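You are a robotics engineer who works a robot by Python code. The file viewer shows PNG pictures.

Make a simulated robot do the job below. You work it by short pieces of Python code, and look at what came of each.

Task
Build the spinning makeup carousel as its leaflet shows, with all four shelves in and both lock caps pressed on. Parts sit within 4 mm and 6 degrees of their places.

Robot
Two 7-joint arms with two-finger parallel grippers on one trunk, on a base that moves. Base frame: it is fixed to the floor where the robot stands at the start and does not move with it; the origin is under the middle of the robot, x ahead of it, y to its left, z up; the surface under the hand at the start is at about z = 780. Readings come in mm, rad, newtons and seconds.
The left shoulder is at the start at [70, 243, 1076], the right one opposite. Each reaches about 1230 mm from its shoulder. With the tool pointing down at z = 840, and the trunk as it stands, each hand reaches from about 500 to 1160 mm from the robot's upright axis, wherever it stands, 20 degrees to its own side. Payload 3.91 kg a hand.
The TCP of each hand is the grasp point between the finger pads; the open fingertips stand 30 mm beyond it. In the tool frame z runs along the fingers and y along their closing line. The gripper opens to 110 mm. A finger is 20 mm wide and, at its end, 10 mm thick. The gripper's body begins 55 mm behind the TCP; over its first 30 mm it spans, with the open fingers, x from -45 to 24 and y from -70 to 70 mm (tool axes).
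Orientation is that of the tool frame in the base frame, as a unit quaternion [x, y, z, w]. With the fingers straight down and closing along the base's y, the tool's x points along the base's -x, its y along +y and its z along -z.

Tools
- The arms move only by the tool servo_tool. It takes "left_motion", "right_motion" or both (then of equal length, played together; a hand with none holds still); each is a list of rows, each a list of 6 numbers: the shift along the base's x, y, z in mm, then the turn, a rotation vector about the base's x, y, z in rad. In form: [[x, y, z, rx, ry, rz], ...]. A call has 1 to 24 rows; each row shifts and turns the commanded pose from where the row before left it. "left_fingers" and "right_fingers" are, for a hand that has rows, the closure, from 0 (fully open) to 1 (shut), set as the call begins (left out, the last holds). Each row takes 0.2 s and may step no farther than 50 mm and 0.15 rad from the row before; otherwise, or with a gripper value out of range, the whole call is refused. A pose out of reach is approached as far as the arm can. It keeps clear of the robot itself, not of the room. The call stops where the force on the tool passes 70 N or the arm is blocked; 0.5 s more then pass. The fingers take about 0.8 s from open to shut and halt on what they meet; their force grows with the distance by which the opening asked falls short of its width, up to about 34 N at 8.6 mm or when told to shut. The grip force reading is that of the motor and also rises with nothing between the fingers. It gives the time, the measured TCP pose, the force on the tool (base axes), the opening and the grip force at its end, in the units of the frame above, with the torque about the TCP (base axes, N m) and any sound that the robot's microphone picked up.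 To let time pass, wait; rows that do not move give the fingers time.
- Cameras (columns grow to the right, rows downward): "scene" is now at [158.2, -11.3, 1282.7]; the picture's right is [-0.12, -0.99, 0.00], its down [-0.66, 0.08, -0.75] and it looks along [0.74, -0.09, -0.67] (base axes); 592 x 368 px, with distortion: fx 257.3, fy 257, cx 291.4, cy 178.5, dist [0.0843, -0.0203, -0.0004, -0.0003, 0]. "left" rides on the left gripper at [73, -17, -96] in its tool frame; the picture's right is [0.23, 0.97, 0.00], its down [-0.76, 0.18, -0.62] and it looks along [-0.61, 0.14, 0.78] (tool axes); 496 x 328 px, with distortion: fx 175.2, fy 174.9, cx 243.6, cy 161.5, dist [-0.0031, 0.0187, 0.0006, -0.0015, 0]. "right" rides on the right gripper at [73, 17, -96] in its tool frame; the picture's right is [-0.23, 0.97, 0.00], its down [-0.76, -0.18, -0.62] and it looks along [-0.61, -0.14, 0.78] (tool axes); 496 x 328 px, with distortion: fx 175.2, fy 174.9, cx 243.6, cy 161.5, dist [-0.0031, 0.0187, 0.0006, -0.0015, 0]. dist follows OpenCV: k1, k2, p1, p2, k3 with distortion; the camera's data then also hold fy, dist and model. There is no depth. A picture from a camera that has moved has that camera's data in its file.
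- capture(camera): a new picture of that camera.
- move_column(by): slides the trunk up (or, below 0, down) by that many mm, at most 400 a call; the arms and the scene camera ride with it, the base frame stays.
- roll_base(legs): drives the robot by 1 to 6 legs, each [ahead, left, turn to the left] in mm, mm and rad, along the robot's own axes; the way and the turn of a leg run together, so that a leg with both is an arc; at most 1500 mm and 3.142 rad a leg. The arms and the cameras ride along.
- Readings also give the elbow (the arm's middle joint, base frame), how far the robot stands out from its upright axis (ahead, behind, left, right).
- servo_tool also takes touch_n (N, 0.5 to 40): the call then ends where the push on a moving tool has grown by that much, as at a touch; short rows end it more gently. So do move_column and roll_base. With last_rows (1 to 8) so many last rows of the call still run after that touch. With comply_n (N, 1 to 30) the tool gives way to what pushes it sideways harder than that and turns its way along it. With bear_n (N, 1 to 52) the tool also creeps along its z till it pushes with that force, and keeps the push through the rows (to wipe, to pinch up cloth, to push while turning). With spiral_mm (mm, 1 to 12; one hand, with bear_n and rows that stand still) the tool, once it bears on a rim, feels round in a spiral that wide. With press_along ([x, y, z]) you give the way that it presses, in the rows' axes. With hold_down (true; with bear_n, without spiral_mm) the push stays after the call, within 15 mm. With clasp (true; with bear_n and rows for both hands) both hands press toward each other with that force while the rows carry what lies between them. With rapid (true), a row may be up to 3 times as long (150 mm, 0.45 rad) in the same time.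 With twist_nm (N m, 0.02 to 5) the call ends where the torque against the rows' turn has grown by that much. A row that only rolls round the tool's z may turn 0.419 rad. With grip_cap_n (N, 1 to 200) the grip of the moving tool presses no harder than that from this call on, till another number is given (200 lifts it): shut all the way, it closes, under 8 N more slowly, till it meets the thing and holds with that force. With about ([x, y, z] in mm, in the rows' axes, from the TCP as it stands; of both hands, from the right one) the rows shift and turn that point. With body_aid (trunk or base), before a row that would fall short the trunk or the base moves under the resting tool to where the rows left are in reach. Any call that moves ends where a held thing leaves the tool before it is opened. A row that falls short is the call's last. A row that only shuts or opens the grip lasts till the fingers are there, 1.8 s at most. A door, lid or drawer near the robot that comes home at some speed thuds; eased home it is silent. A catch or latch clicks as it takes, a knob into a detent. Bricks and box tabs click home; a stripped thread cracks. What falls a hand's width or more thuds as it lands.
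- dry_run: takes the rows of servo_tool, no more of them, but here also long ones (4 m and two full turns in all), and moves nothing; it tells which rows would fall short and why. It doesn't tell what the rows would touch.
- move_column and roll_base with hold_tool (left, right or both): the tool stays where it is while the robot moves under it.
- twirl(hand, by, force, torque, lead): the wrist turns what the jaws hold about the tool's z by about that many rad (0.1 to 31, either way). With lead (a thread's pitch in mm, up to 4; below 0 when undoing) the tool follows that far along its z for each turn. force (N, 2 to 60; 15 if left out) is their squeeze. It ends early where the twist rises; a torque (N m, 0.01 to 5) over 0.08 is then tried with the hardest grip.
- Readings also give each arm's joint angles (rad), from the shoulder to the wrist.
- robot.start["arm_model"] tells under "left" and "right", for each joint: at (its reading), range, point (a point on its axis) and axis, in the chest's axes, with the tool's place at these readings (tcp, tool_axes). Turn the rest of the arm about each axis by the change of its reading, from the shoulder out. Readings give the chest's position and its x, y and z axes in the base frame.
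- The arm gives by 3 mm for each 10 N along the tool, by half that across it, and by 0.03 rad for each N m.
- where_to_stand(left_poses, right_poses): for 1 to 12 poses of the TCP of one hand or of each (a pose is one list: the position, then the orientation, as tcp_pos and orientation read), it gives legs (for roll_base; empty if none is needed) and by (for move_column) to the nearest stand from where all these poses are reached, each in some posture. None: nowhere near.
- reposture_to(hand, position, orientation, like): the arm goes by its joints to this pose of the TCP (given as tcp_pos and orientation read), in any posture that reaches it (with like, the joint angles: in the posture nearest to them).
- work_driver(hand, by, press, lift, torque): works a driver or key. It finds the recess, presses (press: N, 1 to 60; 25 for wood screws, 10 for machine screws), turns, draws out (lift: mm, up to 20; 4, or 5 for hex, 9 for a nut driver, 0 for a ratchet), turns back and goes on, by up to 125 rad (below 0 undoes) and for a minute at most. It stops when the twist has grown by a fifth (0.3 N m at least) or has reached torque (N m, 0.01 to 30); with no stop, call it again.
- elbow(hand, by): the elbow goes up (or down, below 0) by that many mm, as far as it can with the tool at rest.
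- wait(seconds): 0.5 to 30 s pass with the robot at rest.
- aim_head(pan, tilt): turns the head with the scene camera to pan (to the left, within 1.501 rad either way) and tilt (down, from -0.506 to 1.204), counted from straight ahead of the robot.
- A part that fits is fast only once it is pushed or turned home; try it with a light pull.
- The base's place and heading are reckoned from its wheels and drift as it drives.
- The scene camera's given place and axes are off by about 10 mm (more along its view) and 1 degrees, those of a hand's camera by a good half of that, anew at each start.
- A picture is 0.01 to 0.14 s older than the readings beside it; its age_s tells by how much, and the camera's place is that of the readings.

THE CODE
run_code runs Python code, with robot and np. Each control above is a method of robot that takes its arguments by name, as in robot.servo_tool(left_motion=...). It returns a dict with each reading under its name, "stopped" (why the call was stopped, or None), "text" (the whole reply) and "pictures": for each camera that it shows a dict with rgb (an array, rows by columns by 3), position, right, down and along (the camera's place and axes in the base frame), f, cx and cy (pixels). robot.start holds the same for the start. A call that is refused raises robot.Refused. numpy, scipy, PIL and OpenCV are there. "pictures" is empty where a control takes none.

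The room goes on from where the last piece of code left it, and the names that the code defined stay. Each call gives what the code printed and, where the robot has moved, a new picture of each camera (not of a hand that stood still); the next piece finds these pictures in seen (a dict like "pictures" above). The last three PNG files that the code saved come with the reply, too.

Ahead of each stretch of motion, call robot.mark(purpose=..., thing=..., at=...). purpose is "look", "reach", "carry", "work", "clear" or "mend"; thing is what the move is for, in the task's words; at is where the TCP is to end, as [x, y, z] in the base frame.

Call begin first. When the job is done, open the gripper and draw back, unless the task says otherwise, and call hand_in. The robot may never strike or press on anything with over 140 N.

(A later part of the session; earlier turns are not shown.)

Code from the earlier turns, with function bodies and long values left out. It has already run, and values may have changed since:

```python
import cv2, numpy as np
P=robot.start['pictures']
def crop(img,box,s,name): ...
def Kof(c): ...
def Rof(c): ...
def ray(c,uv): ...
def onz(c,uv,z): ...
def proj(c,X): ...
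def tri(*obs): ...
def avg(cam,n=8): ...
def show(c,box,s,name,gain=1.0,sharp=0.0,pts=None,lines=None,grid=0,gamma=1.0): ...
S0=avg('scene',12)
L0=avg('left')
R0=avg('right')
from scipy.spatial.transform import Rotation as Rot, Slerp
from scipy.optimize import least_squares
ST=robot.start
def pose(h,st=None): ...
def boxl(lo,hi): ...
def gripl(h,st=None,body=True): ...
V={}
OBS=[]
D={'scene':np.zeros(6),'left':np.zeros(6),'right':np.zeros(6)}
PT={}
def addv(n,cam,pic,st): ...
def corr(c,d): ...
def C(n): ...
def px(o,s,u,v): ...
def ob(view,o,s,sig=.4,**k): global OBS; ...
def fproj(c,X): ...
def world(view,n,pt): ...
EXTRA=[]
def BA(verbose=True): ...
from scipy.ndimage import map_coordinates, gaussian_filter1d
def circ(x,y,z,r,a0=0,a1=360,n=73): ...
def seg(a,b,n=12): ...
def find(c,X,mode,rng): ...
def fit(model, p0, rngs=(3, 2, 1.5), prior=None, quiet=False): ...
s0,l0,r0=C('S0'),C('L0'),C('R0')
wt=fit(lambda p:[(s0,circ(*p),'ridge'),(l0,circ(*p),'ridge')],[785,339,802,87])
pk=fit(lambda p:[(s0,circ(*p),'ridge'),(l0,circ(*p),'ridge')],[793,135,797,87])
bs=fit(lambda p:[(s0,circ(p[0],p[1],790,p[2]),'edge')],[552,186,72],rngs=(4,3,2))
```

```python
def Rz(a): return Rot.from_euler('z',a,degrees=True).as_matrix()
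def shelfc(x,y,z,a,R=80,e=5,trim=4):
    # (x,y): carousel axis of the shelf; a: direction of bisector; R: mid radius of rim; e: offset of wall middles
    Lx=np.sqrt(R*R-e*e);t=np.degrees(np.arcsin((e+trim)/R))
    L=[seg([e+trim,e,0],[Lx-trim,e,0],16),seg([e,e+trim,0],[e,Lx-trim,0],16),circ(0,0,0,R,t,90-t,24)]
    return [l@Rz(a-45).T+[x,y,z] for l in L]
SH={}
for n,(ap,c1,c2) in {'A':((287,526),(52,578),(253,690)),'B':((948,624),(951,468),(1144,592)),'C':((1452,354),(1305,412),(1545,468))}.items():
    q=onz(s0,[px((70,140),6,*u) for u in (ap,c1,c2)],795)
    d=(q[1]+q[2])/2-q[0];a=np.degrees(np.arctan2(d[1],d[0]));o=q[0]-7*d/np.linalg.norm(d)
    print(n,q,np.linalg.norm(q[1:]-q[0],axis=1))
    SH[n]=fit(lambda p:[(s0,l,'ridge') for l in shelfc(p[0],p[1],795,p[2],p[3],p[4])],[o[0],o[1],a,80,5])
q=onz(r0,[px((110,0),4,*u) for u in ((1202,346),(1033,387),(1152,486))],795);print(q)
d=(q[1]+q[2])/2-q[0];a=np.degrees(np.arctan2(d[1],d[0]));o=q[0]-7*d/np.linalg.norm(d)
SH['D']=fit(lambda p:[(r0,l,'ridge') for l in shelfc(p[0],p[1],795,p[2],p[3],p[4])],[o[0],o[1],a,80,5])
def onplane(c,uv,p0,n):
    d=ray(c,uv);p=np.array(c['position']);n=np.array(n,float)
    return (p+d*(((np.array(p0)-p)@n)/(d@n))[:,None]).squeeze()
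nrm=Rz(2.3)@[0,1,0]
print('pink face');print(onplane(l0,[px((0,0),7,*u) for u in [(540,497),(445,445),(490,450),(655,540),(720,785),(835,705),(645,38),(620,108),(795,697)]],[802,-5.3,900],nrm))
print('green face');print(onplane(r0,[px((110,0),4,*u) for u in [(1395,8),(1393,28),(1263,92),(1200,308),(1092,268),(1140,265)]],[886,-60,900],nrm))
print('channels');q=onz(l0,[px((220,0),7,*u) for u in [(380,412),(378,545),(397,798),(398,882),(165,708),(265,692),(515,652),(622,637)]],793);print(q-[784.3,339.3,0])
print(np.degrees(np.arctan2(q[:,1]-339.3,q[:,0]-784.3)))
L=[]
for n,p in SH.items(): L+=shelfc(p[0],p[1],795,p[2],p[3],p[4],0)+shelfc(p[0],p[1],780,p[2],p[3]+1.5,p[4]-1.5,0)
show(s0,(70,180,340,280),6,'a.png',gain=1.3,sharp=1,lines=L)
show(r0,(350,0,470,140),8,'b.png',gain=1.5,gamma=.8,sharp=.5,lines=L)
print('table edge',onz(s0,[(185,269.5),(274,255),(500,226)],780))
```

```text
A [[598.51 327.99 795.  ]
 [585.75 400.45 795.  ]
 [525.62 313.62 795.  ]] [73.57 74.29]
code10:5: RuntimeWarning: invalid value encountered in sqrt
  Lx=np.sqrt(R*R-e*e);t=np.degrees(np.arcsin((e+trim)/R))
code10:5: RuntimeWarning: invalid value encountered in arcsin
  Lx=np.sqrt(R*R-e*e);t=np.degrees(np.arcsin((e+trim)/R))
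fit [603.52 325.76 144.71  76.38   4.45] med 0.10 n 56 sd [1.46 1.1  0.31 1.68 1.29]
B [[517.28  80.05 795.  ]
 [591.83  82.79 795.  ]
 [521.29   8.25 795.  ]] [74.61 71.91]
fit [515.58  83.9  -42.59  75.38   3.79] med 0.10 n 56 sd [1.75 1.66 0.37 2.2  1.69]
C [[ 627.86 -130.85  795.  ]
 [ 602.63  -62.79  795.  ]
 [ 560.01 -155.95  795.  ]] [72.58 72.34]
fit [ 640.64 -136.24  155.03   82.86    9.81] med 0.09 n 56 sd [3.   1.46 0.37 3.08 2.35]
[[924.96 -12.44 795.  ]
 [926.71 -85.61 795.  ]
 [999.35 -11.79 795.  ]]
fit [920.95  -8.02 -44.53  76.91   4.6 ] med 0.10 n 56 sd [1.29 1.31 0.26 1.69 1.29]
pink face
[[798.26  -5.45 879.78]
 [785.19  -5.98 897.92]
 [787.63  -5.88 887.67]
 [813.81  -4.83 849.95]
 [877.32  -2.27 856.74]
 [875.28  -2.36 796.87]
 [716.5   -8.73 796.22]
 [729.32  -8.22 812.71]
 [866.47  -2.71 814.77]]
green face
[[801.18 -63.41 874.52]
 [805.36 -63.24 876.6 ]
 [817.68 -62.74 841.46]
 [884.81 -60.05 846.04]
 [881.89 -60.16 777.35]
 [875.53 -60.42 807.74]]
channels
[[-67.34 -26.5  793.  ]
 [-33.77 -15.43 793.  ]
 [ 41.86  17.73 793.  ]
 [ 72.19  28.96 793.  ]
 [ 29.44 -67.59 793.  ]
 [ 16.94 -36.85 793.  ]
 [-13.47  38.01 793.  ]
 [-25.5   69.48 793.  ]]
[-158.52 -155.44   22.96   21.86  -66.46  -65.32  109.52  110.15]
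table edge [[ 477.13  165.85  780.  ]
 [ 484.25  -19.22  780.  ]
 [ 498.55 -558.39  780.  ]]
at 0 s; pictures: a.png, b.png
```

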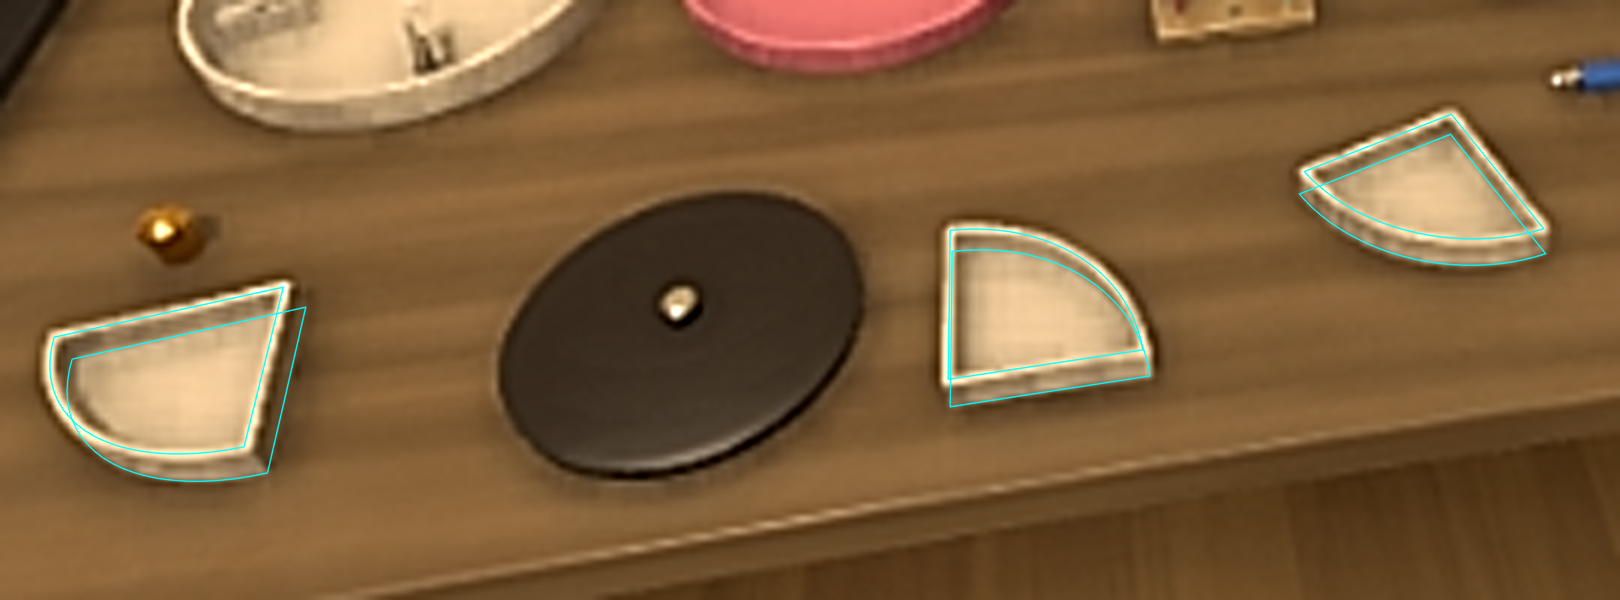

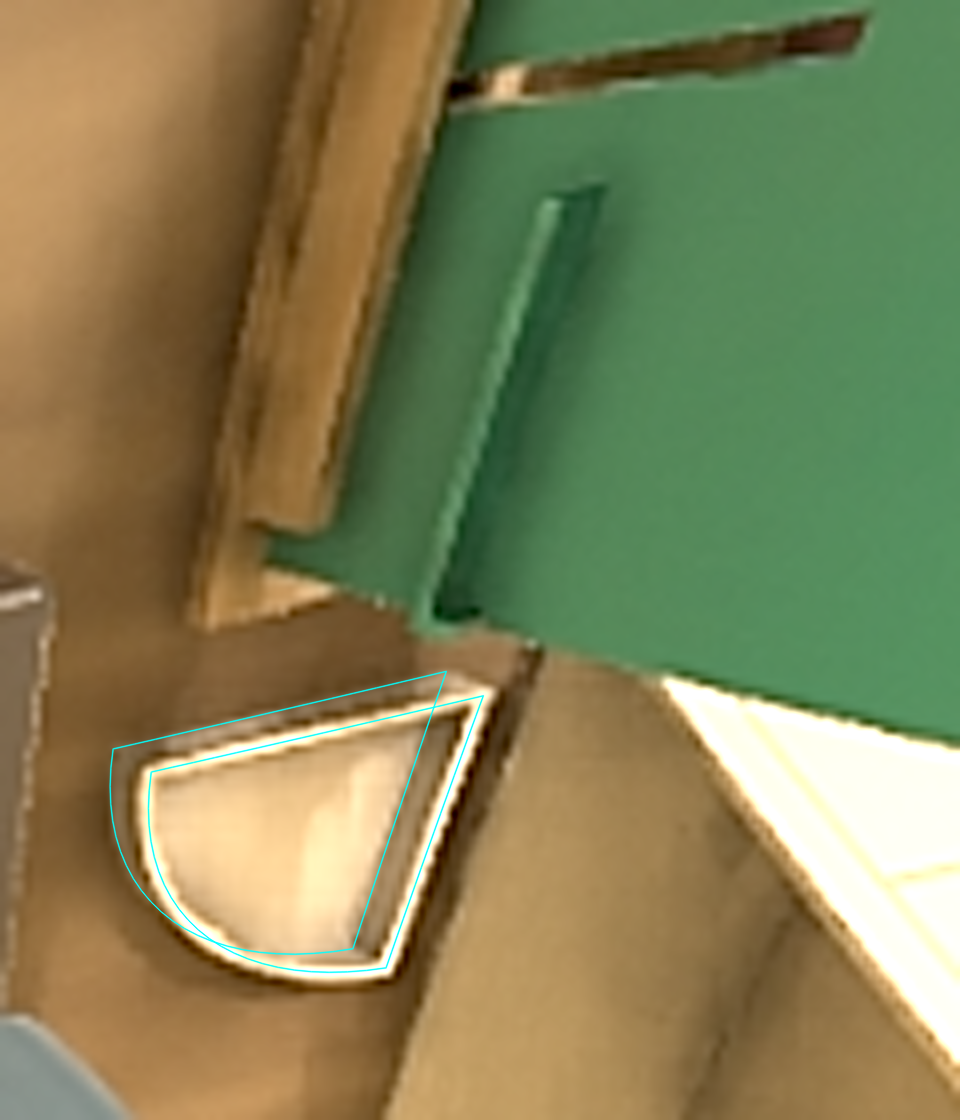

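```python
RD=np.diag([-1.,1,-1])
def ori(yaw,tilt=0,lean=0):
    # yaw about z; tilt about the tool's horizontal x line; lean about the closing line
    return Rz(yaw)@Rot.from_euler('x',tilt,degrees=True).as_matrix()@Rot.from_euler('y',lean,degrees=True).as_matrix()@RD
def pz(p,R): return [float(v) for v in p]+[float(v) for v in Rot.from_matrix(R).as_quat()]
AM=robot.start['arm_model']
def FK(h,q):
    m=AM[h];R=np.eye(3);t=np.zeros(3);pts=[]
    for i in range(7):
        p=np.array(m['point'][i]);pts.append(R@p+t)
        Ri=Rot.from_rotvec(np.array(m['axis'][i])*(q[i]-m['at'][i])).as_matrix()
        t=t+R@(p-Ri@p);R=R@Ri
    return R@np.array(m['tcp'])+t,R@np.array(m['tool_axes']).T,np.array(pts)
def IK(h,p,R,chest,q0=None,w=.02):
    m=AM[h];rg=np.array(m['range']);q0=np.clip(m['at'] if q0 is None else q0,rg[:,0]+.02,rg[:,1]-.02)
    def f(q):
        a,b,_=FK(h,q)
        return np.r_[(a+chest-p)/10,Rot.from_matrix(b@R.T).as_rotvec()*30,w*(q-q0)]
    s=least_squares(f,q0,bounds=(rg[:,0]+.01,rg[:,1]-.01),max_nfev=60)
    return s.x,np.linalg.norm(s.fun[:3])*10,np.degrees(np.linalg.norm(s.fun[3:6])/30),FK(h,s.x)[2]+chest
KL={'tray':([818,417,820],ori(-23)),'trayP':([564,265,835],ori(0)),'pink':([800,-7,965],ori(2)),'pinkP':([564,180,1020],ori(45)),'green':([800,-60,965],ori(2)),'greenP':([564,180,1175],ori(-45)),'A':([541,370,815],ori(55)),'AP':([564,257,885],ori(0,-8)),'top':([792,221,816],ori(0)),'topP':([504,240,1040],ori(43)),'cap':([525,219,1050],ori(0))}
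KR={'green':([800,-60,965],ori(2)),'greenP':([564,180,1175],ori(-45)),'greenP2':([564,180,975],ori(-45)),'pinkP':([564,180,1020],ori(45)),'B':([571,33,815],ori(47)),'BP':([564,103,885],ori(0,8)),'C':([565,-101,815],ori(65)),'CP':([487,180,990],ori(90)),'D':([976,-62,815],ori(45)),'DP':([641,180,990],ori(90)),'cap':([560,-540,815],ori(0)),'capP':([603,141,1050],ori(45))}
print(robot.where_to_stand(left_poses=[pz(*v) for v in KL.values()],right_poses=[pz(*v) for v in KR.values()])['text'])
for ch in ([11,0,1075],[11,0,1225],[-130,0,1175]):
  print('chest',ch)
  for h,K in (('left',KL),('right',KR)):
    for n,(p,R) in K.items():
        q,e,a,pts=IK(h,np.array(p,float),R,np.array(ch,float));print(' ',h,n,q,'err %.0f %.1f'%(e,a),'elbow',pts[3].round())
```

```text
legs: [[75.0, 75.0, 0.0]]
by: 0.0
chest [11, 0, 1075]
  left tray [ 1.17  0.96 -1.14  1.62  1.35 -1.68  0.2 ] err 0 0.0 elbow [387. 667. 962.]
  left trayP [ 1.17  1.09 -1.24  2.29  1.42 -1.67  1.16] err 0 0.0 elbow [333. 707. 980.]
  left pink [ 1.45  0.41 -1.27  1.61  1.47 -1.83  1.21] err 0 0.0 elbow [ 579.  424. 1030.]
  left pinkP [ 1.47  0.88 -1.16  2.25  1.74 -1.87  2.17] err 0 0.0 elbow [ 439.  640. 1057.]
  left green [ 1.45  0.32 -1.28  1.55  1.46 -1.83  1.24] err 0 0.0 elbow [ 593.  378. 1031.]
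  left greenP [ 1.69  0.82 -1.1   2.12  1.97 -2.    0.62] err 0 0.0 elbow [ 456.  617. 1145.]
  left A [ 1.14  1.33 -1.27  2.3   1.42 -1.55  1.92] err 0 0.0 elbow [ 226.  759. 1019.]
  left AP [ 1.2   1.12 -1.16  2.3   1.56 -1.61  1.14] err 0 0.0 elbow [323. 715. 995.]
  left top [ 1.24  0.77 -1.27  1.75  1.36 -1.68  0.92] err 0 0.0 elbow [464. 596. 957.]
  left topP [ 1.51  1.05 -1.12  2.37  1.85 -1.86  2.1 ] err 0 0.0 elbow [ 367.  696. 1076.]
  left cap [ 1.47  0.97 -1.07  2.32  1.83 -1.91  1.38] err 0 0.0 elbow [ 402.  671. 1064.]
  right green [ 1.43  0.51 -1.24  1.66 -1.66  1.84 -2.06] err 0 0.0 elbow [ 556. -477. 1025.]
  right greenP [ 1.77  0.15 -1.22  1.78 -1.28  1.89 -0.64] err 0 0.0 elbow [ 596. -291. 1199.]
  right greenP2 [ 1.6   0.2  -1.44  1.93 -1.48  1.69 -0.63] err 0 0.0 elbow [ 606. -315. 1104.]
  right pinkP [ 1.6   0.19 -1.35  1.91 -1.46  1.77 -2.19] err 0 0.0 elbow [ 607. -308. 1105.]
  right B [ 1.18  0.47 -1.32  2.12 -1.83  1.81 -2.39] err 0 0.0 elbow [ 536. -455.  898.]
  right BP [ 1.41  0.4  -1.43  2.09 -1.66  1.57 -1.47] err 0 0.0 elbow [ 577. -419. 1006.]
  right C [ 1.16  0.75 -1.28  2.24 -1.8   1.76 -2.84] err 0 0.0 elbow [ 461. -583.  921.]
  right CP [ 1.43  0.13 -1.25  2.05 -1.54  1.9  -2.81] err 0 0.0 elbow [ 608. -278. 1019.]
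  right D [ 1.56  0.36 -1.71  1.2  -1.57  1.42 -2.99] err 19 6.0 elbow [ 590. -396. 1069.]
  right DP [ 1.52  0.18 -1.33  1.81 -1.57  1.81 -2.99] err 19 5.8 elbow [ 608. -303. 1063.]
  right cap [ 1.16  1.53 -1.3   2.11 -1.65  1.46 -2.56] err 0 0.0 elbow [ 125. -781. 1063.]
  right capP [ 1.56  0.24 -1.26  1.87 -1.47  1.87 -2.28] err 0 0.0 elbow [ 604. -336. 1090.]
chest [11, 0, 1225]
  left tray [ 0.96  0.91 -1.1   1.54  1.22 -1.54  0.15] err 0 0.0 elbow [ 375.  649. 1037.]
  left trayP [ 1.    1.07 -1.37  2.21  1.18 -1.49  1.13] err 0 0.0 elbow [ 321.  699. 1077.]
  left pink [ 1.28  0.42 -1.32  1.61  1.32 -1.71  1.18] err 0 0.0 elbow [ 562.  429. 1095.]
  left pinkP [ 1.19  0.9  -1.19  2.29  1.46 -1.78  2.12] err 0 0.0 elbow [ 412.  646. 1109.]
  left green [ 1.29  0.33 -1.34  1.56  1.31 -1.71  1.21] err 0 0.0 elbow [ 577.  384. 1096.]
  left greenP [ 1.4   0.86 -1.07  2.25  1.73 -1.93  0.61] err 0 0.0 elbow [ 445.  631. 1184.]
  left A [ 0.93  1.27 -1.36  2.21  1.19 -1.37  1.92] err 0 0.0 elbow [ 233.  748. 1118.]
  left AP [ 1.02  1.11 -1.29  2.25  1.32 -1.42  1.1 ] err 0 0.0 elbow [ 307.  712. 1096.]
  left top [ 1.1   0.75 -1.35  1.67  1.23 -1.51  0.89] err 0 0.0 elbow [ 451.  585. 1049.]
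  left topP [ 1.22  1.09 -1.18  2.43  1.53 -1.74  2.06] err 0 0.0 elbow [ 340.  705. 1146.]
  left cap [ 1.25  1.02 -1.18  2.38  1.54 -1.77  1.33] err 0 0.0 elbow [ 371.  685. 1143.]
  right green [ 1.23  0.51 -1.25  1.66 -1.85  1.74 -2.1 ] err 0 0.0 elbow [ 535. -478. 1079.]
  right greenP [ 1.6   0.18 -1.34  1.9  -1.46  1.79 -0.62] err 0 0.0 elbow [ 607. -306. 1254.]
  right greenP2 [ 1.27  0.2  -1.41  1.93 -1.8   1.76 -0.67] err 0 0.0 elbow [ 587. -312. 1079.]
  right pinkP [ 1.46  0.21 -1.51  1.94 -1.65  1.64 -2.2 ] err 0 0.0 elbow [ 604. -318. 1176.]
  right B [ 1.03  0.49 -1.45  2.03 -2.05  1.65 -2.47] err 0 0.0 elbow [ 500. -462.  980.]
  right BP [ 1.13  0.4  -1.43  2.04 -1.95  1.57 -1.56] err 0 0.0 elbow [ 537. -420. 1016.]
  right C [ 1.03  0.75 -1.44  2.15 -2.02  1.58 -2.9 ] err 0 0.0 elbow [ 435. -584. 1018.]
  right CP [ 1.37  0.18 -1.5   2.07 -1.72  1.69 -2.84] err 0 0.0 elbow [ 599. -305. 1128.]
  right D [ 1.48  0.3  -1.88  1.12 -1.57  1.21 -2.99] err 21 6.7 elbow [ 594. -370. 1171.]
  right DP [ 1.66  0.19 -1.76  1.83 -1.57  1.38 -2.99] err 16 5.6 elbow [ 606. -309. 1272.]
  right cap [ 0.98  1.46 -1.4   2.03 -1.82  1.23 -2.54] err 0 0.0 elbow [ 154. -776. 1179.]
  right capP [ 1.54  0.29 -1.52  1.92 -1.58  1.62 -2.29] err 0 0.0 elbow [ 599. -359. 1216.]
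chest [-130, 0, 1175]
  left tray [ 1.23  0.71 -1.29  1.12  1.32 -1.52 -0.02] err 0 0.0 elbow [ 342.  568. 1045.]
  left trayP [ 1.11  0.93 -1.3   1.93  1.29 -1.57  0.97] err 0 0.0 elbow [ 250.  655. 1033.]
  left pink [ 1.4   0.27 -1.32  1.18  1.35 -1.7   0.91] err 0 0.0 elbow [ 455.  351. 1100.]
  left pinkP [ 1.3   0.79 -1.18  1.97  1.48 -1.83  1.92] err 0 0.0 elbow [ 325.  602. 1085.]
  left green [ 1.41  0.18 -1.34  1.11  1.34 -1.69  0.93] err 0 0.0 elbow [ 462.  306. 1104.]
  left greenP [ 1.48  0.74 -1.09  1.9   1.66 -1.99  0.38] err 0 0.0 elbow [ 350.  583. 1160.]
  left A [ 1.03  1.1  -1.25  1.94  1.3  -1.51  1.78] err 0 0.0 elbow [ 174.  708. 1046.]
  left AP [ 1.12  0.96 -1.22  1.95  1.42 -1.53  0.94] err 0 0.0 elbow [ 241.  665. 1043.]
  left top [ 1.23  0.57 -1.33  1.28  1.29 -1.54  0.68] err 0 0.0 elbow [ 381.  505. 1031.]
  left topP [ 1.31  0.95 -1.16  2.11  1.55 -1.82  1.88] err 0 0.0 elbow [ 265.  662. 1105.]
  left cap [ 1.33  0.89 -1.16  2.06  1.55 -1.84  1.14] err 0 0.0 elbow [ 290.  641. 1108.]
  right green [ 1.34  0.36 -1.23  1.24 -1.85  1.75 -2.35] err 0 0.0 elbow [ 439. -398. 1077.]
  right greenP [ 1.59  0.14 -1.25  1.58 -1.53  1.89 -0.91] err 0 0.0 elbow [ 469. -285. 1206.]
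  right greenP2 [ 1.48  0.19 -1.5   1.64 -1.64  1.63 -0.91] err 0 0.0 elbow [ 465. -310. 1137.]
  right pinkP [ 1.52  0.19 -1.46  1.64 -1.6   1.67 -2.48] err 0 0.0 elbow [ 467. -308. 1159.]
  right B [ 1.16  0.43 -1.39  1.76 -1.93  1.64 -2.68] err 0 0.0 elbow [ 397. -436.  984.]
  right BP [ 1.17  0.35 -1.3   1.77 -1.87  1.63 -1.8 ] err 0 0.0 elbow [ 415. -394.  989.]
  right C [ 1.75  0.57 -2.15  1.89 -1.57  1.07 -2.99] err 2 0.7 elbow [ 397. -507. 1245.]
  right CP [ 1.6   0.21 -1.61  1.85 -1.57  1.54 -2.99] err 14 4.8 elbow [ 465. -318. 1198.]
  right D [ 1.51  0.18 -1.9   0.85 -1.57  1.17 -2.99] err 67 17.6 elbow [ 466. -304. 1138.]
  right DP [ 1.73  0.17 -1.78  1.63 -1.57  1.36 -2.99] err 47 17.1 elbow [ 462. -298. 1258.]
  right cap [ 1.02  1.25 -1.23  1.77 -1.77  1.43 -2.64] err 0 0.0 elbow [ 110. -745. 1082.]
  right capP [ 1.51  0.23 -1.39  1.6  -1.61  1.74 -2.57] err 0 0.0 elbow [ 463. -332. 1157.]
at 0 s; pictures: scene
```

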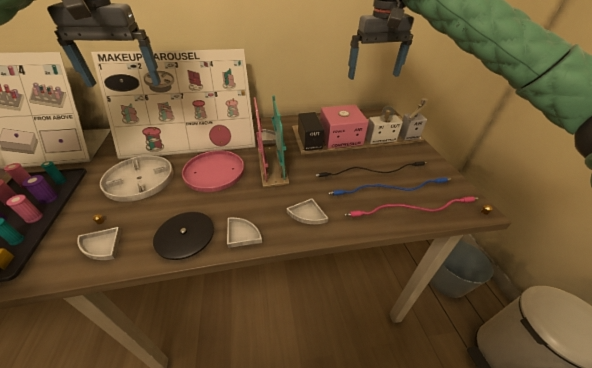

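```python
def upd(r,quiet=False,hs=('left','right')):
    global ST
    ST={**ST,**{k:v for k,v in r.items() if k!='pictures'}}
    if not quiet:
        for h in hs:
            p,R=pose(h);e=Rot.from_matrix(R@RD.T).as_euler('ZXY',degrees=True)
            print(h,p,'ypr',e,'w',ST[h+'_gripper_width'],'g',ST[h+'_grip_force'],'F',ST[h+'_force'],'M',ST[h+'_moment'])
        ex={k:v for k,v in r.items() if k not in robot.start}
        print('  t',r.get('t'),'stopped:',r['stopped'],ex)
    return r
def mkrows(h,wps,step=36,astep=.11,blend=25,start=None):
    p,R=start or pose(h);Ps=[p];Rs=[R]
    for w in wps:
        if isinstance(w,tuple): Ps.append(np.array(w[0],float));Rs.append(w[1])
        else: Ps.append(np.array(w,float));Rs.append(Rs[-1])
    Ps=np.array(Ps);RR=Rot.from_matrix(np.array(Rs))
    ln=[max(np.linalg.norm(Ps[i+1]-Ps[i]),(RR[i+1]*RR[i].inv()).magnitude()/astep*step,1e-3) for i in range(len(Ps)-1)]
    S=np.r_[0,np.cumsum(ln)];sl=Slerp(S,RR)
    lin=lambda s:np.array([np.interp(s,S,Ps[:,k]) for k in range(3)])
    def at(s):
        for i in range(1,len(S)-1):
            b=min(blend,ln[i-1]/2,ln[i]/2)
            if abs(s-S[i])<b:
                u=(s-S[i]+b)/(2*b);return (1-u)**2*lin(S[i]-b)+2*u*(1-u)*Ps[i]+u*u*lin(S[i]+b)
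        return lin(s)
    n=1
    while True:
        w=np.array([min(1,(i+1)/2.5,(n-i)/2.5) for i in range(n)])
        if w.sum()*step>=S[-1]: break
        n+=1
    ss=np.clip(np.r_[0,np.cumsum(w)]/w.sum()*S[-1],0,S[-1])
    PP=[at(s) for s in ss];QQ=sl(ss)
    return [[float(v) for v in np.r_[PP[i+1]-PP[i],(QQ[i+1]*QQ[i].inv()).as_rotvec()]] for i in range(n)]
def run(h,rows,w=None,**k):
    for i in range(0,len(rows),24):
        a={h+'_motion':[[float(v) for v in r] for r in rows[i:i+24]]}
        if w is not None: a[h+'_fingers']=float(np.clip(1-w/110,0,1))
        r=upd(robot.servo_tool(**a,**k),hs=(h,))
        if r['stopped']: break
    return r
def go(h,wps,w=None,step=36,astep=.11,blend=25,**k): return run(h,mkrows(h,wps,step,astep,blend),w,**k)
Z=[0.]*6
def mark(p,t,at): robot.mark(purpose=p,thing=t,at=[float(round(v,1)) for v in at])
def snap(n,cam,k=4): addv(n,cam,avg(cam,k),ST);return C(n)
mark('reach','white bottom tray',[784,254,817])
r=go('left',[([784,254.3,890],ori(0))],w=22)
print(r['text'])
l1=snap('L1','left');s1=snap('S1','scene')
def pred(v,names=None):
    names=names or [n for n in PT if n[:3]!='scr']
    c=C(v);o={}
    for n in names:
        X=world(v,n,PT);Xc=(X-c['position'])@Rof(c).T
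        if Xc[2]>10:
            u=fproj(c,X)[0]
            if 0<u[0]<c['rgb'].shape[1] and 0<u[1]<c['rgb'].shape[0] and np.abs(Xc[:2]/Xc[2]).max()<1.8: o[n]=u
    return o
print(pred('L1'))
show(l1,(0,0,496,230),3.4,'a.png',sharp=1,pts=list(pred('L1').values()),lines=[circ(*wt),circ(*pk)]+gripl('left',body=False))
```

```text
left [780.7 255.4 891.2] ypr [-0.11  0.11  0.  ] w 21.4 g 0.0 F [0.6, 0.1, -1.1] M [0.0, -0.03, 0.02]
  t 2.6 stopped: None {"left joints allow a turn about the tool's z of": [3.84, -2.094]}
t: 2.6
left_tcp_pos: [780.7, 255.4, 891.2]
left_orientation: [0.001, 1.0, 0.001, 0.0]
left_force: [0.6, 0.1, -1.1]
left_moment: [0.0, -0.03, 0.02]
left_gripper_width: 21.4
left_grip_force: 0.0
left_joint angles: [1.47, 0.871, -1.403, 1.813, 1.518, -1.669, 0.932]
left_elbow: [444.4, 632.0, 1039.9]
right_tcp_pos: [828.3, -319.8, 1059.2]
right_orientation: [0.0, 1.0, 0.0, -0.001]
right_force: [-0.5, 0.7, 0.4]
right_moment: [0.0, -0.01, -0.02]
right_gripper_width: 110.2
right_grip_force: 0.0
right_joint angles: [1.457, 0.805, -1.047, 1.618, -1.642, 2.009, -2.367]
right_elbow: [466.5, -610.8, 1044.7]
left joints allow a turn about the tool's z of: [3.84, -2.094]
trunk travel left (down, up): [-521.0, 419.0]
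robot x, y, heading: [-1.1, -1.6, -0.0]
stands out: [895.0, 270.0, 721.0, 708.0]
chest position: [11.9, -0.6, 1072.7]
chest axes: [[0.9999, 0.0, -0.0103], [0.0, 1.0, 0.0001], [0.0103, -0.0001, 0.9999]]
head pan, tilt: [-0.117, 0.717]
{'lfA': array([327.53, 181.65]), 'lfB': array([ 45.78, 144.09]), 'lfd1': array([127.33, 171.19]), 'lfd2': array([115.84, 201.89]), 'lfx1': array([201.08, 170.55]), 'ph1': array([183.72,  92.23]), 'ph2': array([76.12, 71.64]), 'ro1': array([478.68, 181.33]), 'whole': array([306.17, 115.1 ])}
at 3 s; pictures: scene, left, a.png
```

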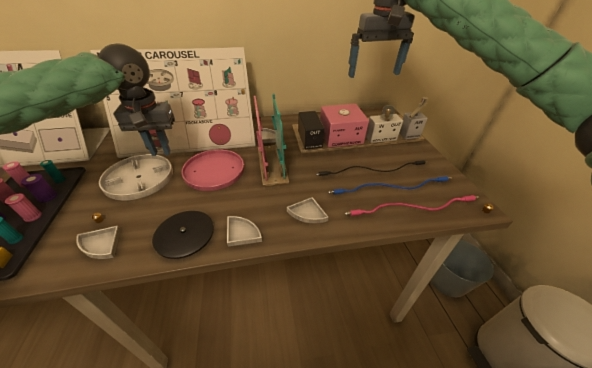

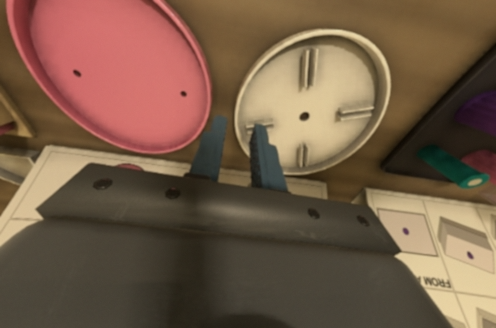

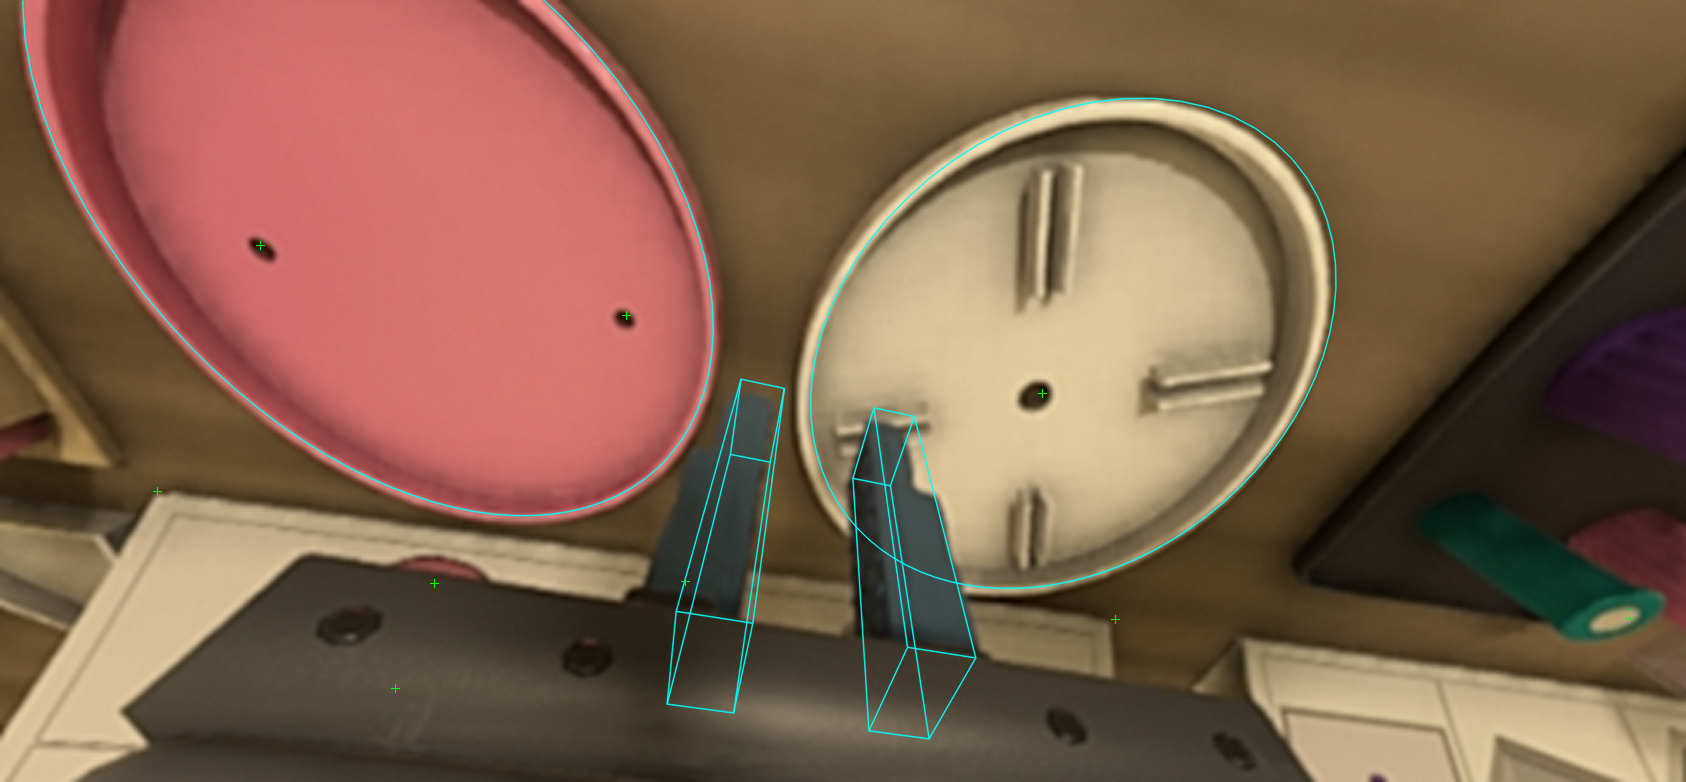

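```python
print(r['pictures'].keys())
def cam_in_tool(pic,h,st):
    p,R=pose(h,st);return (np.array(pic['position'])-p)@R, Rof(pic)@R
np.set_printoptions(precision=4)
print(cam_in_tool(P['left'],'left',robot.start));print(cam_in_tool(P['right'],'right',robot.start))
if 'left' in r['pictures']: print(cam_in_tool(r['pictures']['left'],'left',r), r['pictures']['left']['position'])
print(cam_in_tool(V['L1'][1],'left',r),V['L1'][1]['position'])
print(seen['left']['position'],seen['left']['along'])
c=robot.capture(camera='left');print(c['pictures']['left']['position'],c['pictures']['left']['along'])
print(V['S1'][1]['position'],seen['scene']['position'],seen['scene']['along'],S0['along'])
np.set_printoptions(precision=2)
```

```text
dict_keys([])
(array([ 73.4916, -17.7916, -95.7178]), array([[ 0.2287,  0.9735, -0.0032],
       [-0.7607,  0.1767, -0.6247],
       [-0.6076,  0.1453,  0.7809]]))
(array([ 72.2889,  16.5   , -94.3556]), array([[-0.2266,  0.974 , -0.0004],
       [-0.762 , -0.1775, -0.6228],
       [-0.6067, -0.1409,  0.7824]]))
(array([ 70.6622, -18.8505, -95.4378]), array([[ 0.2275,  0.9738, -0.0006],
       [-0.7603,  0.1773, -0.6249],
       [-0.6084,  0.1426,  0.7807]])) [710.  236.5 986.6]
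[710.  236.5 986.6] [ 0.6087  0.1429 -0.7804]
[710.  236.5 986.6] [ 0.6087  0.1429 -0.7804]
[ 158.1  -11.2 1278.3] [ 158.1  -11.2 1278.3] [ 0.7417 -0.0874 -0.6651] [ 0.7416 -0.0873 -0.6651]
at 3 s; pictures: none, as the robot has not moved
```

```python
def mount(h):
    s=-1 if h=='left' else 1
    al=np.array([-0.6072,-s*0.1422,0.7817]);al/=np.linalg.norm(al)
    ri=np.array([al[1],-al[0],0]);ri/=np.linalg.norm(ri)
    return np.array([73,s*17.1,-95.7]),np.array([ri,np.cross(al,ri),al])
print(mount('left'),mount('right'))
def tool_from(pic,h):
    t,M=mount(h);U,_,W=np.linalg.svd(Rof(pic));R=(U@W).T@M
    return {h+'_tcp_pos':np.array(pic['position'])-R@t,h+'_orientation':Rot.from_matrix(R).as_quat()}
def rest(quiet=False):
    for h in('left','right'):
        old=pose(h)[0]
        ST.update(tool_from(robot.capture(camera=h)['pictures'][h],h))
        p,R=pose(h)
        if not quiet: print('rest',h,p,'ypr',Rot.from_matrix(R@RD.T).as_euler('ZXY',degrees=True),'moved',p-old)
d=robot.dry_run(left_motion=[Z]);print(d['text'])
rest()
for n in('S0','L0','R0'): V[n][2].update(tool_from(L0,'left'));V[n][2].update(tool_from(R0,'right'))
l1=snap('L1','left');s1=snap('S1','scene')
ob('L1',(0,0),3.4,.4,ph2=(262,249),ph1=(625,319),whole=(1035,395),ro1=(1615,620),lfB=(160,492),lfA=(1110,620))
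BA()
show(C('L1'),(190,20,400,190),7,'a.png',sharp=1.5,lines=gripl('left',body=False)[:0],grid=10)
show(C('S1'),(100,80,200,170),10,'b.png',sharp=1,gamma=.7,lines=gripl('left',body=False),pts=list(pred('S1',['L_s%d'%i for i in range(4)]).values()))
```

```text
(array([ 73. , -17.1, -95.7]), array([[ 0.23,  0.97,  0.  ],
       [-0.76,  0.18, -0.62],
       [-0.61,  0.14,  0.78]])) (array([ 73. ,  17.1, -95.7]), array([[-0.23,  0.97,  0.  ],
       [-0.76, -0.18, -0.62],
       [-0.61, -0.14,  0.78]]))
every row is in reach
rest left [783.18 253.69 891.06] ypr [-0.15  0.17 -0.08] moved [ 2.48 -1.71 -0.14]
rest right [ 828.85 -320.24 1057.71] ypr [0.09 0.03 0.22] moved [ 0.55 -0.44 -1.49]
scene [-0.56 -7.14  7.11  1.68 16.46 11.86] +- [2.2  1.71 0.9  2.59 2.59 1.49]
left [ 4.14  5.08 -1.9  -9.59  0.33  6.37] +- [0.26 0.4  0.58 1.92 2.05 2.24]
right [-0.84 -0.85  2.48 -3.73  3.96 -0.52] +- [0.33 0.53 0.58 4.32 3.02 2.62]
brdF [1019.27 -131.48  787.19] +- [2.99 1.88 2.5 ]
brdN [ 848.8  -138.72  785.74] +- [1.85 0.99 2.1 ]
gauge [ 916.19 -288.75  880.16] +- [2.06 0.88 2.17]
j1 [ 855.9  -259.77  831.62] +- [1.65 0.85 2.15]
j2 [ 858.64 -323.43  831.9 ] +- [1.67 0.95 2.23]
j3 [ 862.03 -399.84  831.43] +- [1.78 1.35 2.41]
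j4 [ 863.4  -447.26  832.16] +- [1.84 1.68 2.49]
j5 [ 867.12 -526.4   831.04] +- [1.98 2.29 2.58]
lfA [893.53 431.02 779.96] +- [2.34 2.17 2.59]
lfB [906.8    8.42 782.09] +- [1.46 1.27 1.38]
lfd1 [914.49 118.88 804.34] +- [2.16 0.96 2.36]
lfd2 [935.38 119.31 842.3 ] +- [2.29 0.96 2.23]
lfx1 [900.94 219.75 793.73] +- [2.22 1.02 2.62]
pb1 [ 972.43 -224.95  877.48] +- [3.62 1.42 3.39]
pb2 [ 980.06 -348.79  875.74] +- [4.67 1.94 4.36]
ph1 [792.25 189.88 784.04] +- [0.94 0.55 1.82]
ph2 [796.41  80.76 783.55] +- [0.86 0.87 1.28]
plug [ 746.22 -510.01  783.68] +- [1.41 1.66 2.18]
ro1 [801.57 541.36 842.38] +- [1.08 1.61 1.01]
ro2 [734.16 535.73 845.52] +- [1.37 1.98 1.94]
ro3 [669.25 532.89 845.17] +- [1.12 1.66 1.67]
ro4 [795.69 610.89 846.35] +- [1.94 2.82 2.28]
whole [787.37 338.99 783.81] +- [1.12 1.18 2.3 ]
scrA [ 23.04  25.08 -62.48] +- [0.5  0.19 0.53]
scrB [45.69  0.    0.  ] +- [0.31 1.   1.  ]
L0 rms 0.31 []
L1 rms 0.22 []
R0 rms 0.14 []
S0 rms 0.30 []
at 3 s; pictures: scene, a.png, b.png
```

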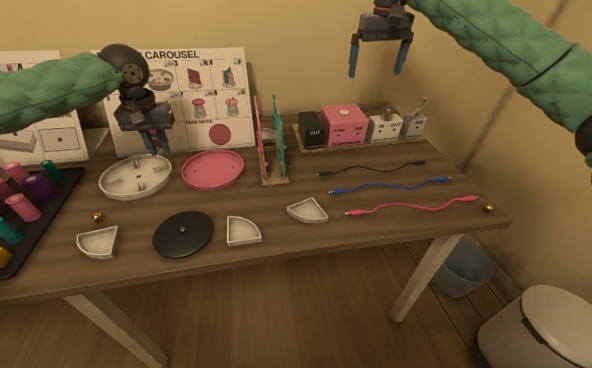

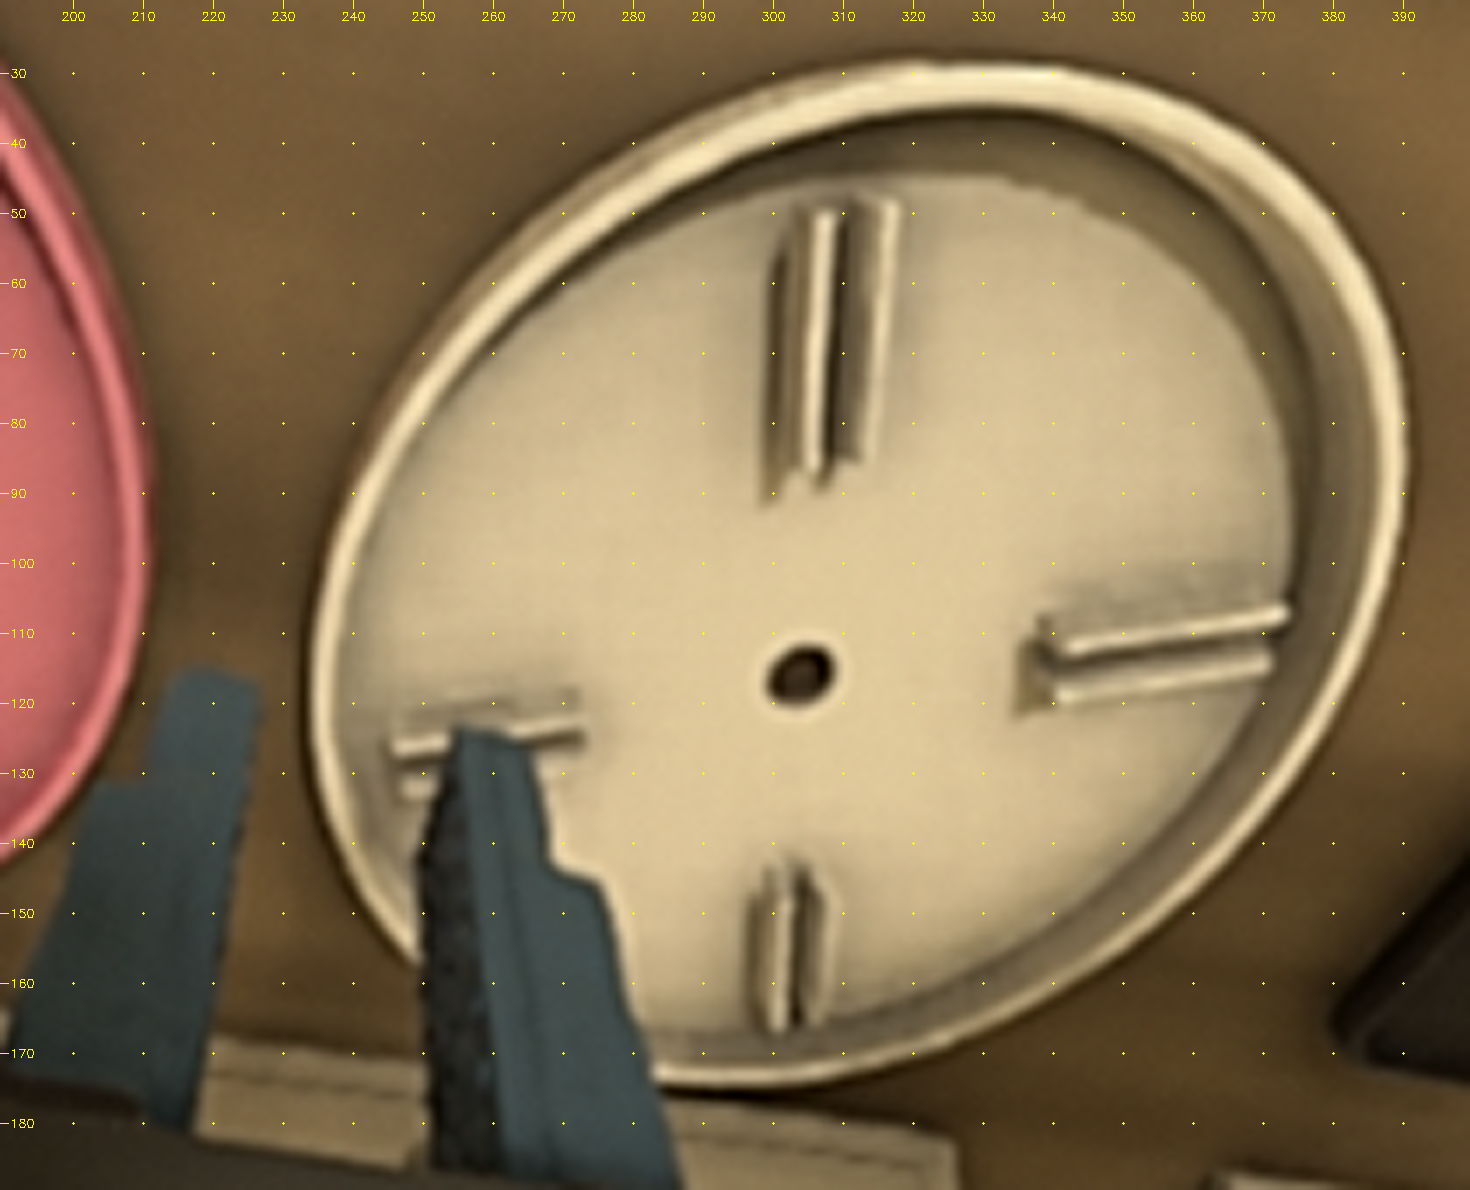

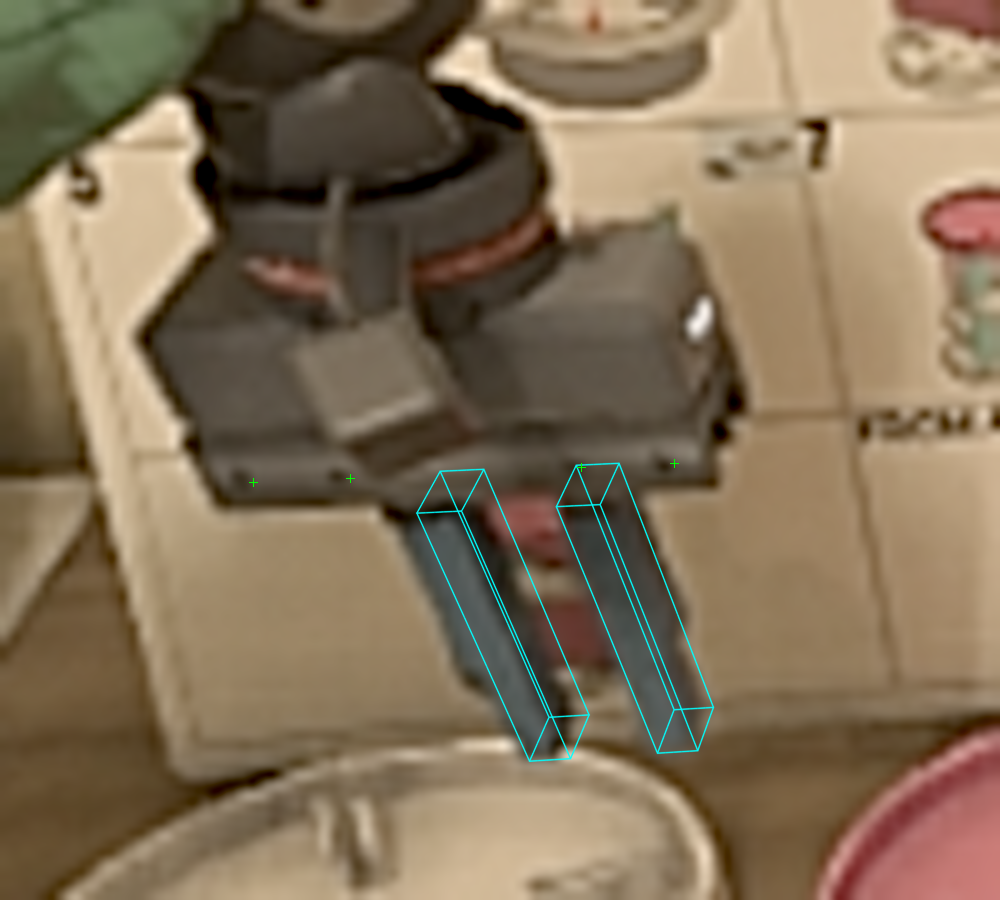

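```python
def gray(c): return (c['f32'] if 'f32' in c else c['rgb'].astype(np.float32)).mean(-1).astype(np.float32)
def track(va,vb,hw=6,rng=4,thr=.93,add=True):
    a,b=C(va),C(vb);ga,gb=gray(a),gray(b);out={}
    for o in [o for o in OBS if o[0]==va and o[1] in PT]:
        u=o[2];v=u+fproj(b,PT[o[1]])[0]-fproj(a,PT[o[1]])[0]
        g=np.arange(-hw,hw+.01,.25);G=np.arange(-hw-rng,hw+rng+.01,.25)
        T=map_coordinates(ga,np.meshgrid(u[1]+g,u[0]+g,indexing='ij'),order=3,mode='nearest').astype(np.float32)
        I=map_coordinates(gb,np.meshgrid(v[1]+G,v[0]+G,indexing='ij'),order=3,mode='nearest').astype(np.float32)
        m=cv2.matchTemplate(I,T,cv2.TM_CCOEFF_NORMED);j,i=np.unravel_index(m.argmax(),m.shape)
        if m.max()>thr and 0<i<m.shape[1]-1 and 0<j<m.shape[0]-1:
            di=(m[j,i-1]-m[j,i+1])/(2*(m[j,i-1]-2*m[j,i]+m[j,i+1]));dj=(m[j-1,i]-m[j+1,i])/(2*(m[j-1,i]-2*m[j,i]+m[j+1,i]))
            e=np.array([i+di,j+dj])*.25-rng;out[o[1]]=e
            if add: ob(vb,(0,0),1,o[3],**{o[1]:tuple(v+e)})
    return out
for k,v in track('S0','S1',add=False).items(): print(k,v)
s0,l0,l1=C('S0'),C('L0'),C('L1')
wt=fit(lambda p:[(l0,circ(*p),'ridge'),(l1,circ(*p,10,310),'ridge')],[786,339,800,85])
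wt=fit(lambda p:[(s0,circ(*p),'ridge'),(l0,circ(*p),'ridge'),(l1,circ(*p,10,310),'ridge')],wt)
def ribs(x,y,z,a,g=4.3,r0=42,r1=74):
    return [seg([r0,s*g,0],[r1,s*g,0])@Rz(a+90*k).T+[x,y,z] for k in range(4) for s in(-1,1)]
rb=fit(lambda p:[(l1,l,'ridge') for l in ribs(*p)[:6]],[wt[0],wt[1],795,21.5,4.3],rngs=(2.5,2,1.5))
show(l1,(190,20,400,190),7,'a.png',sharp=1.5,lines=ribs(*rb)+[circ(*wt),circ(wt[0],wt[1],785,6)]+gripl('left',body=False))
```

```text
whole [ 0.05 -0.08]
ph1 [-0.02 -0.08]
ph2 [ 0.05 -0.08]
lfA [0.05 0.07]
lfB [0.06 0.04]
lfd1 [-0.08 -0.01]
lfd2 [0.15 0.14]
lfx1 [0.14 0.05]
ro1 [0.02 0.11]
ro2 [ 0.04 -0.06]
ro3 [0.2  0.22]
j1 [-0.01  0.03]
j2 [0.04 0.12]
j3 [0.02 0.01]
j4 [-0.01  0.02]
j5 [ 0.16 -0.08]
gauge [0.04 0.05]
plug [0.16 0.09]
brdF [-0.01 -0.09]
brdN [-0.14  0.06]
pb1 [0.  0.1]
pb2 [ 0.05 -0.06]
fit [788.9  340.3  793.36  87.66] med 0.18 n 137 sd [0.19 0.23 0.48 0.2 ]
fit [788.14 339.35 795.48  86.8 ] med 0.32 n 197 sd [0.19 0.22 0.45 0.2 ]
fit [18533.04 52504.24 -8395.01   117.88 32947.5 ] med 0.06 n 36 sd [22528.59 10503.64 99081.08    31.75 53627.41]
at 3 s; pictures: a.png
```

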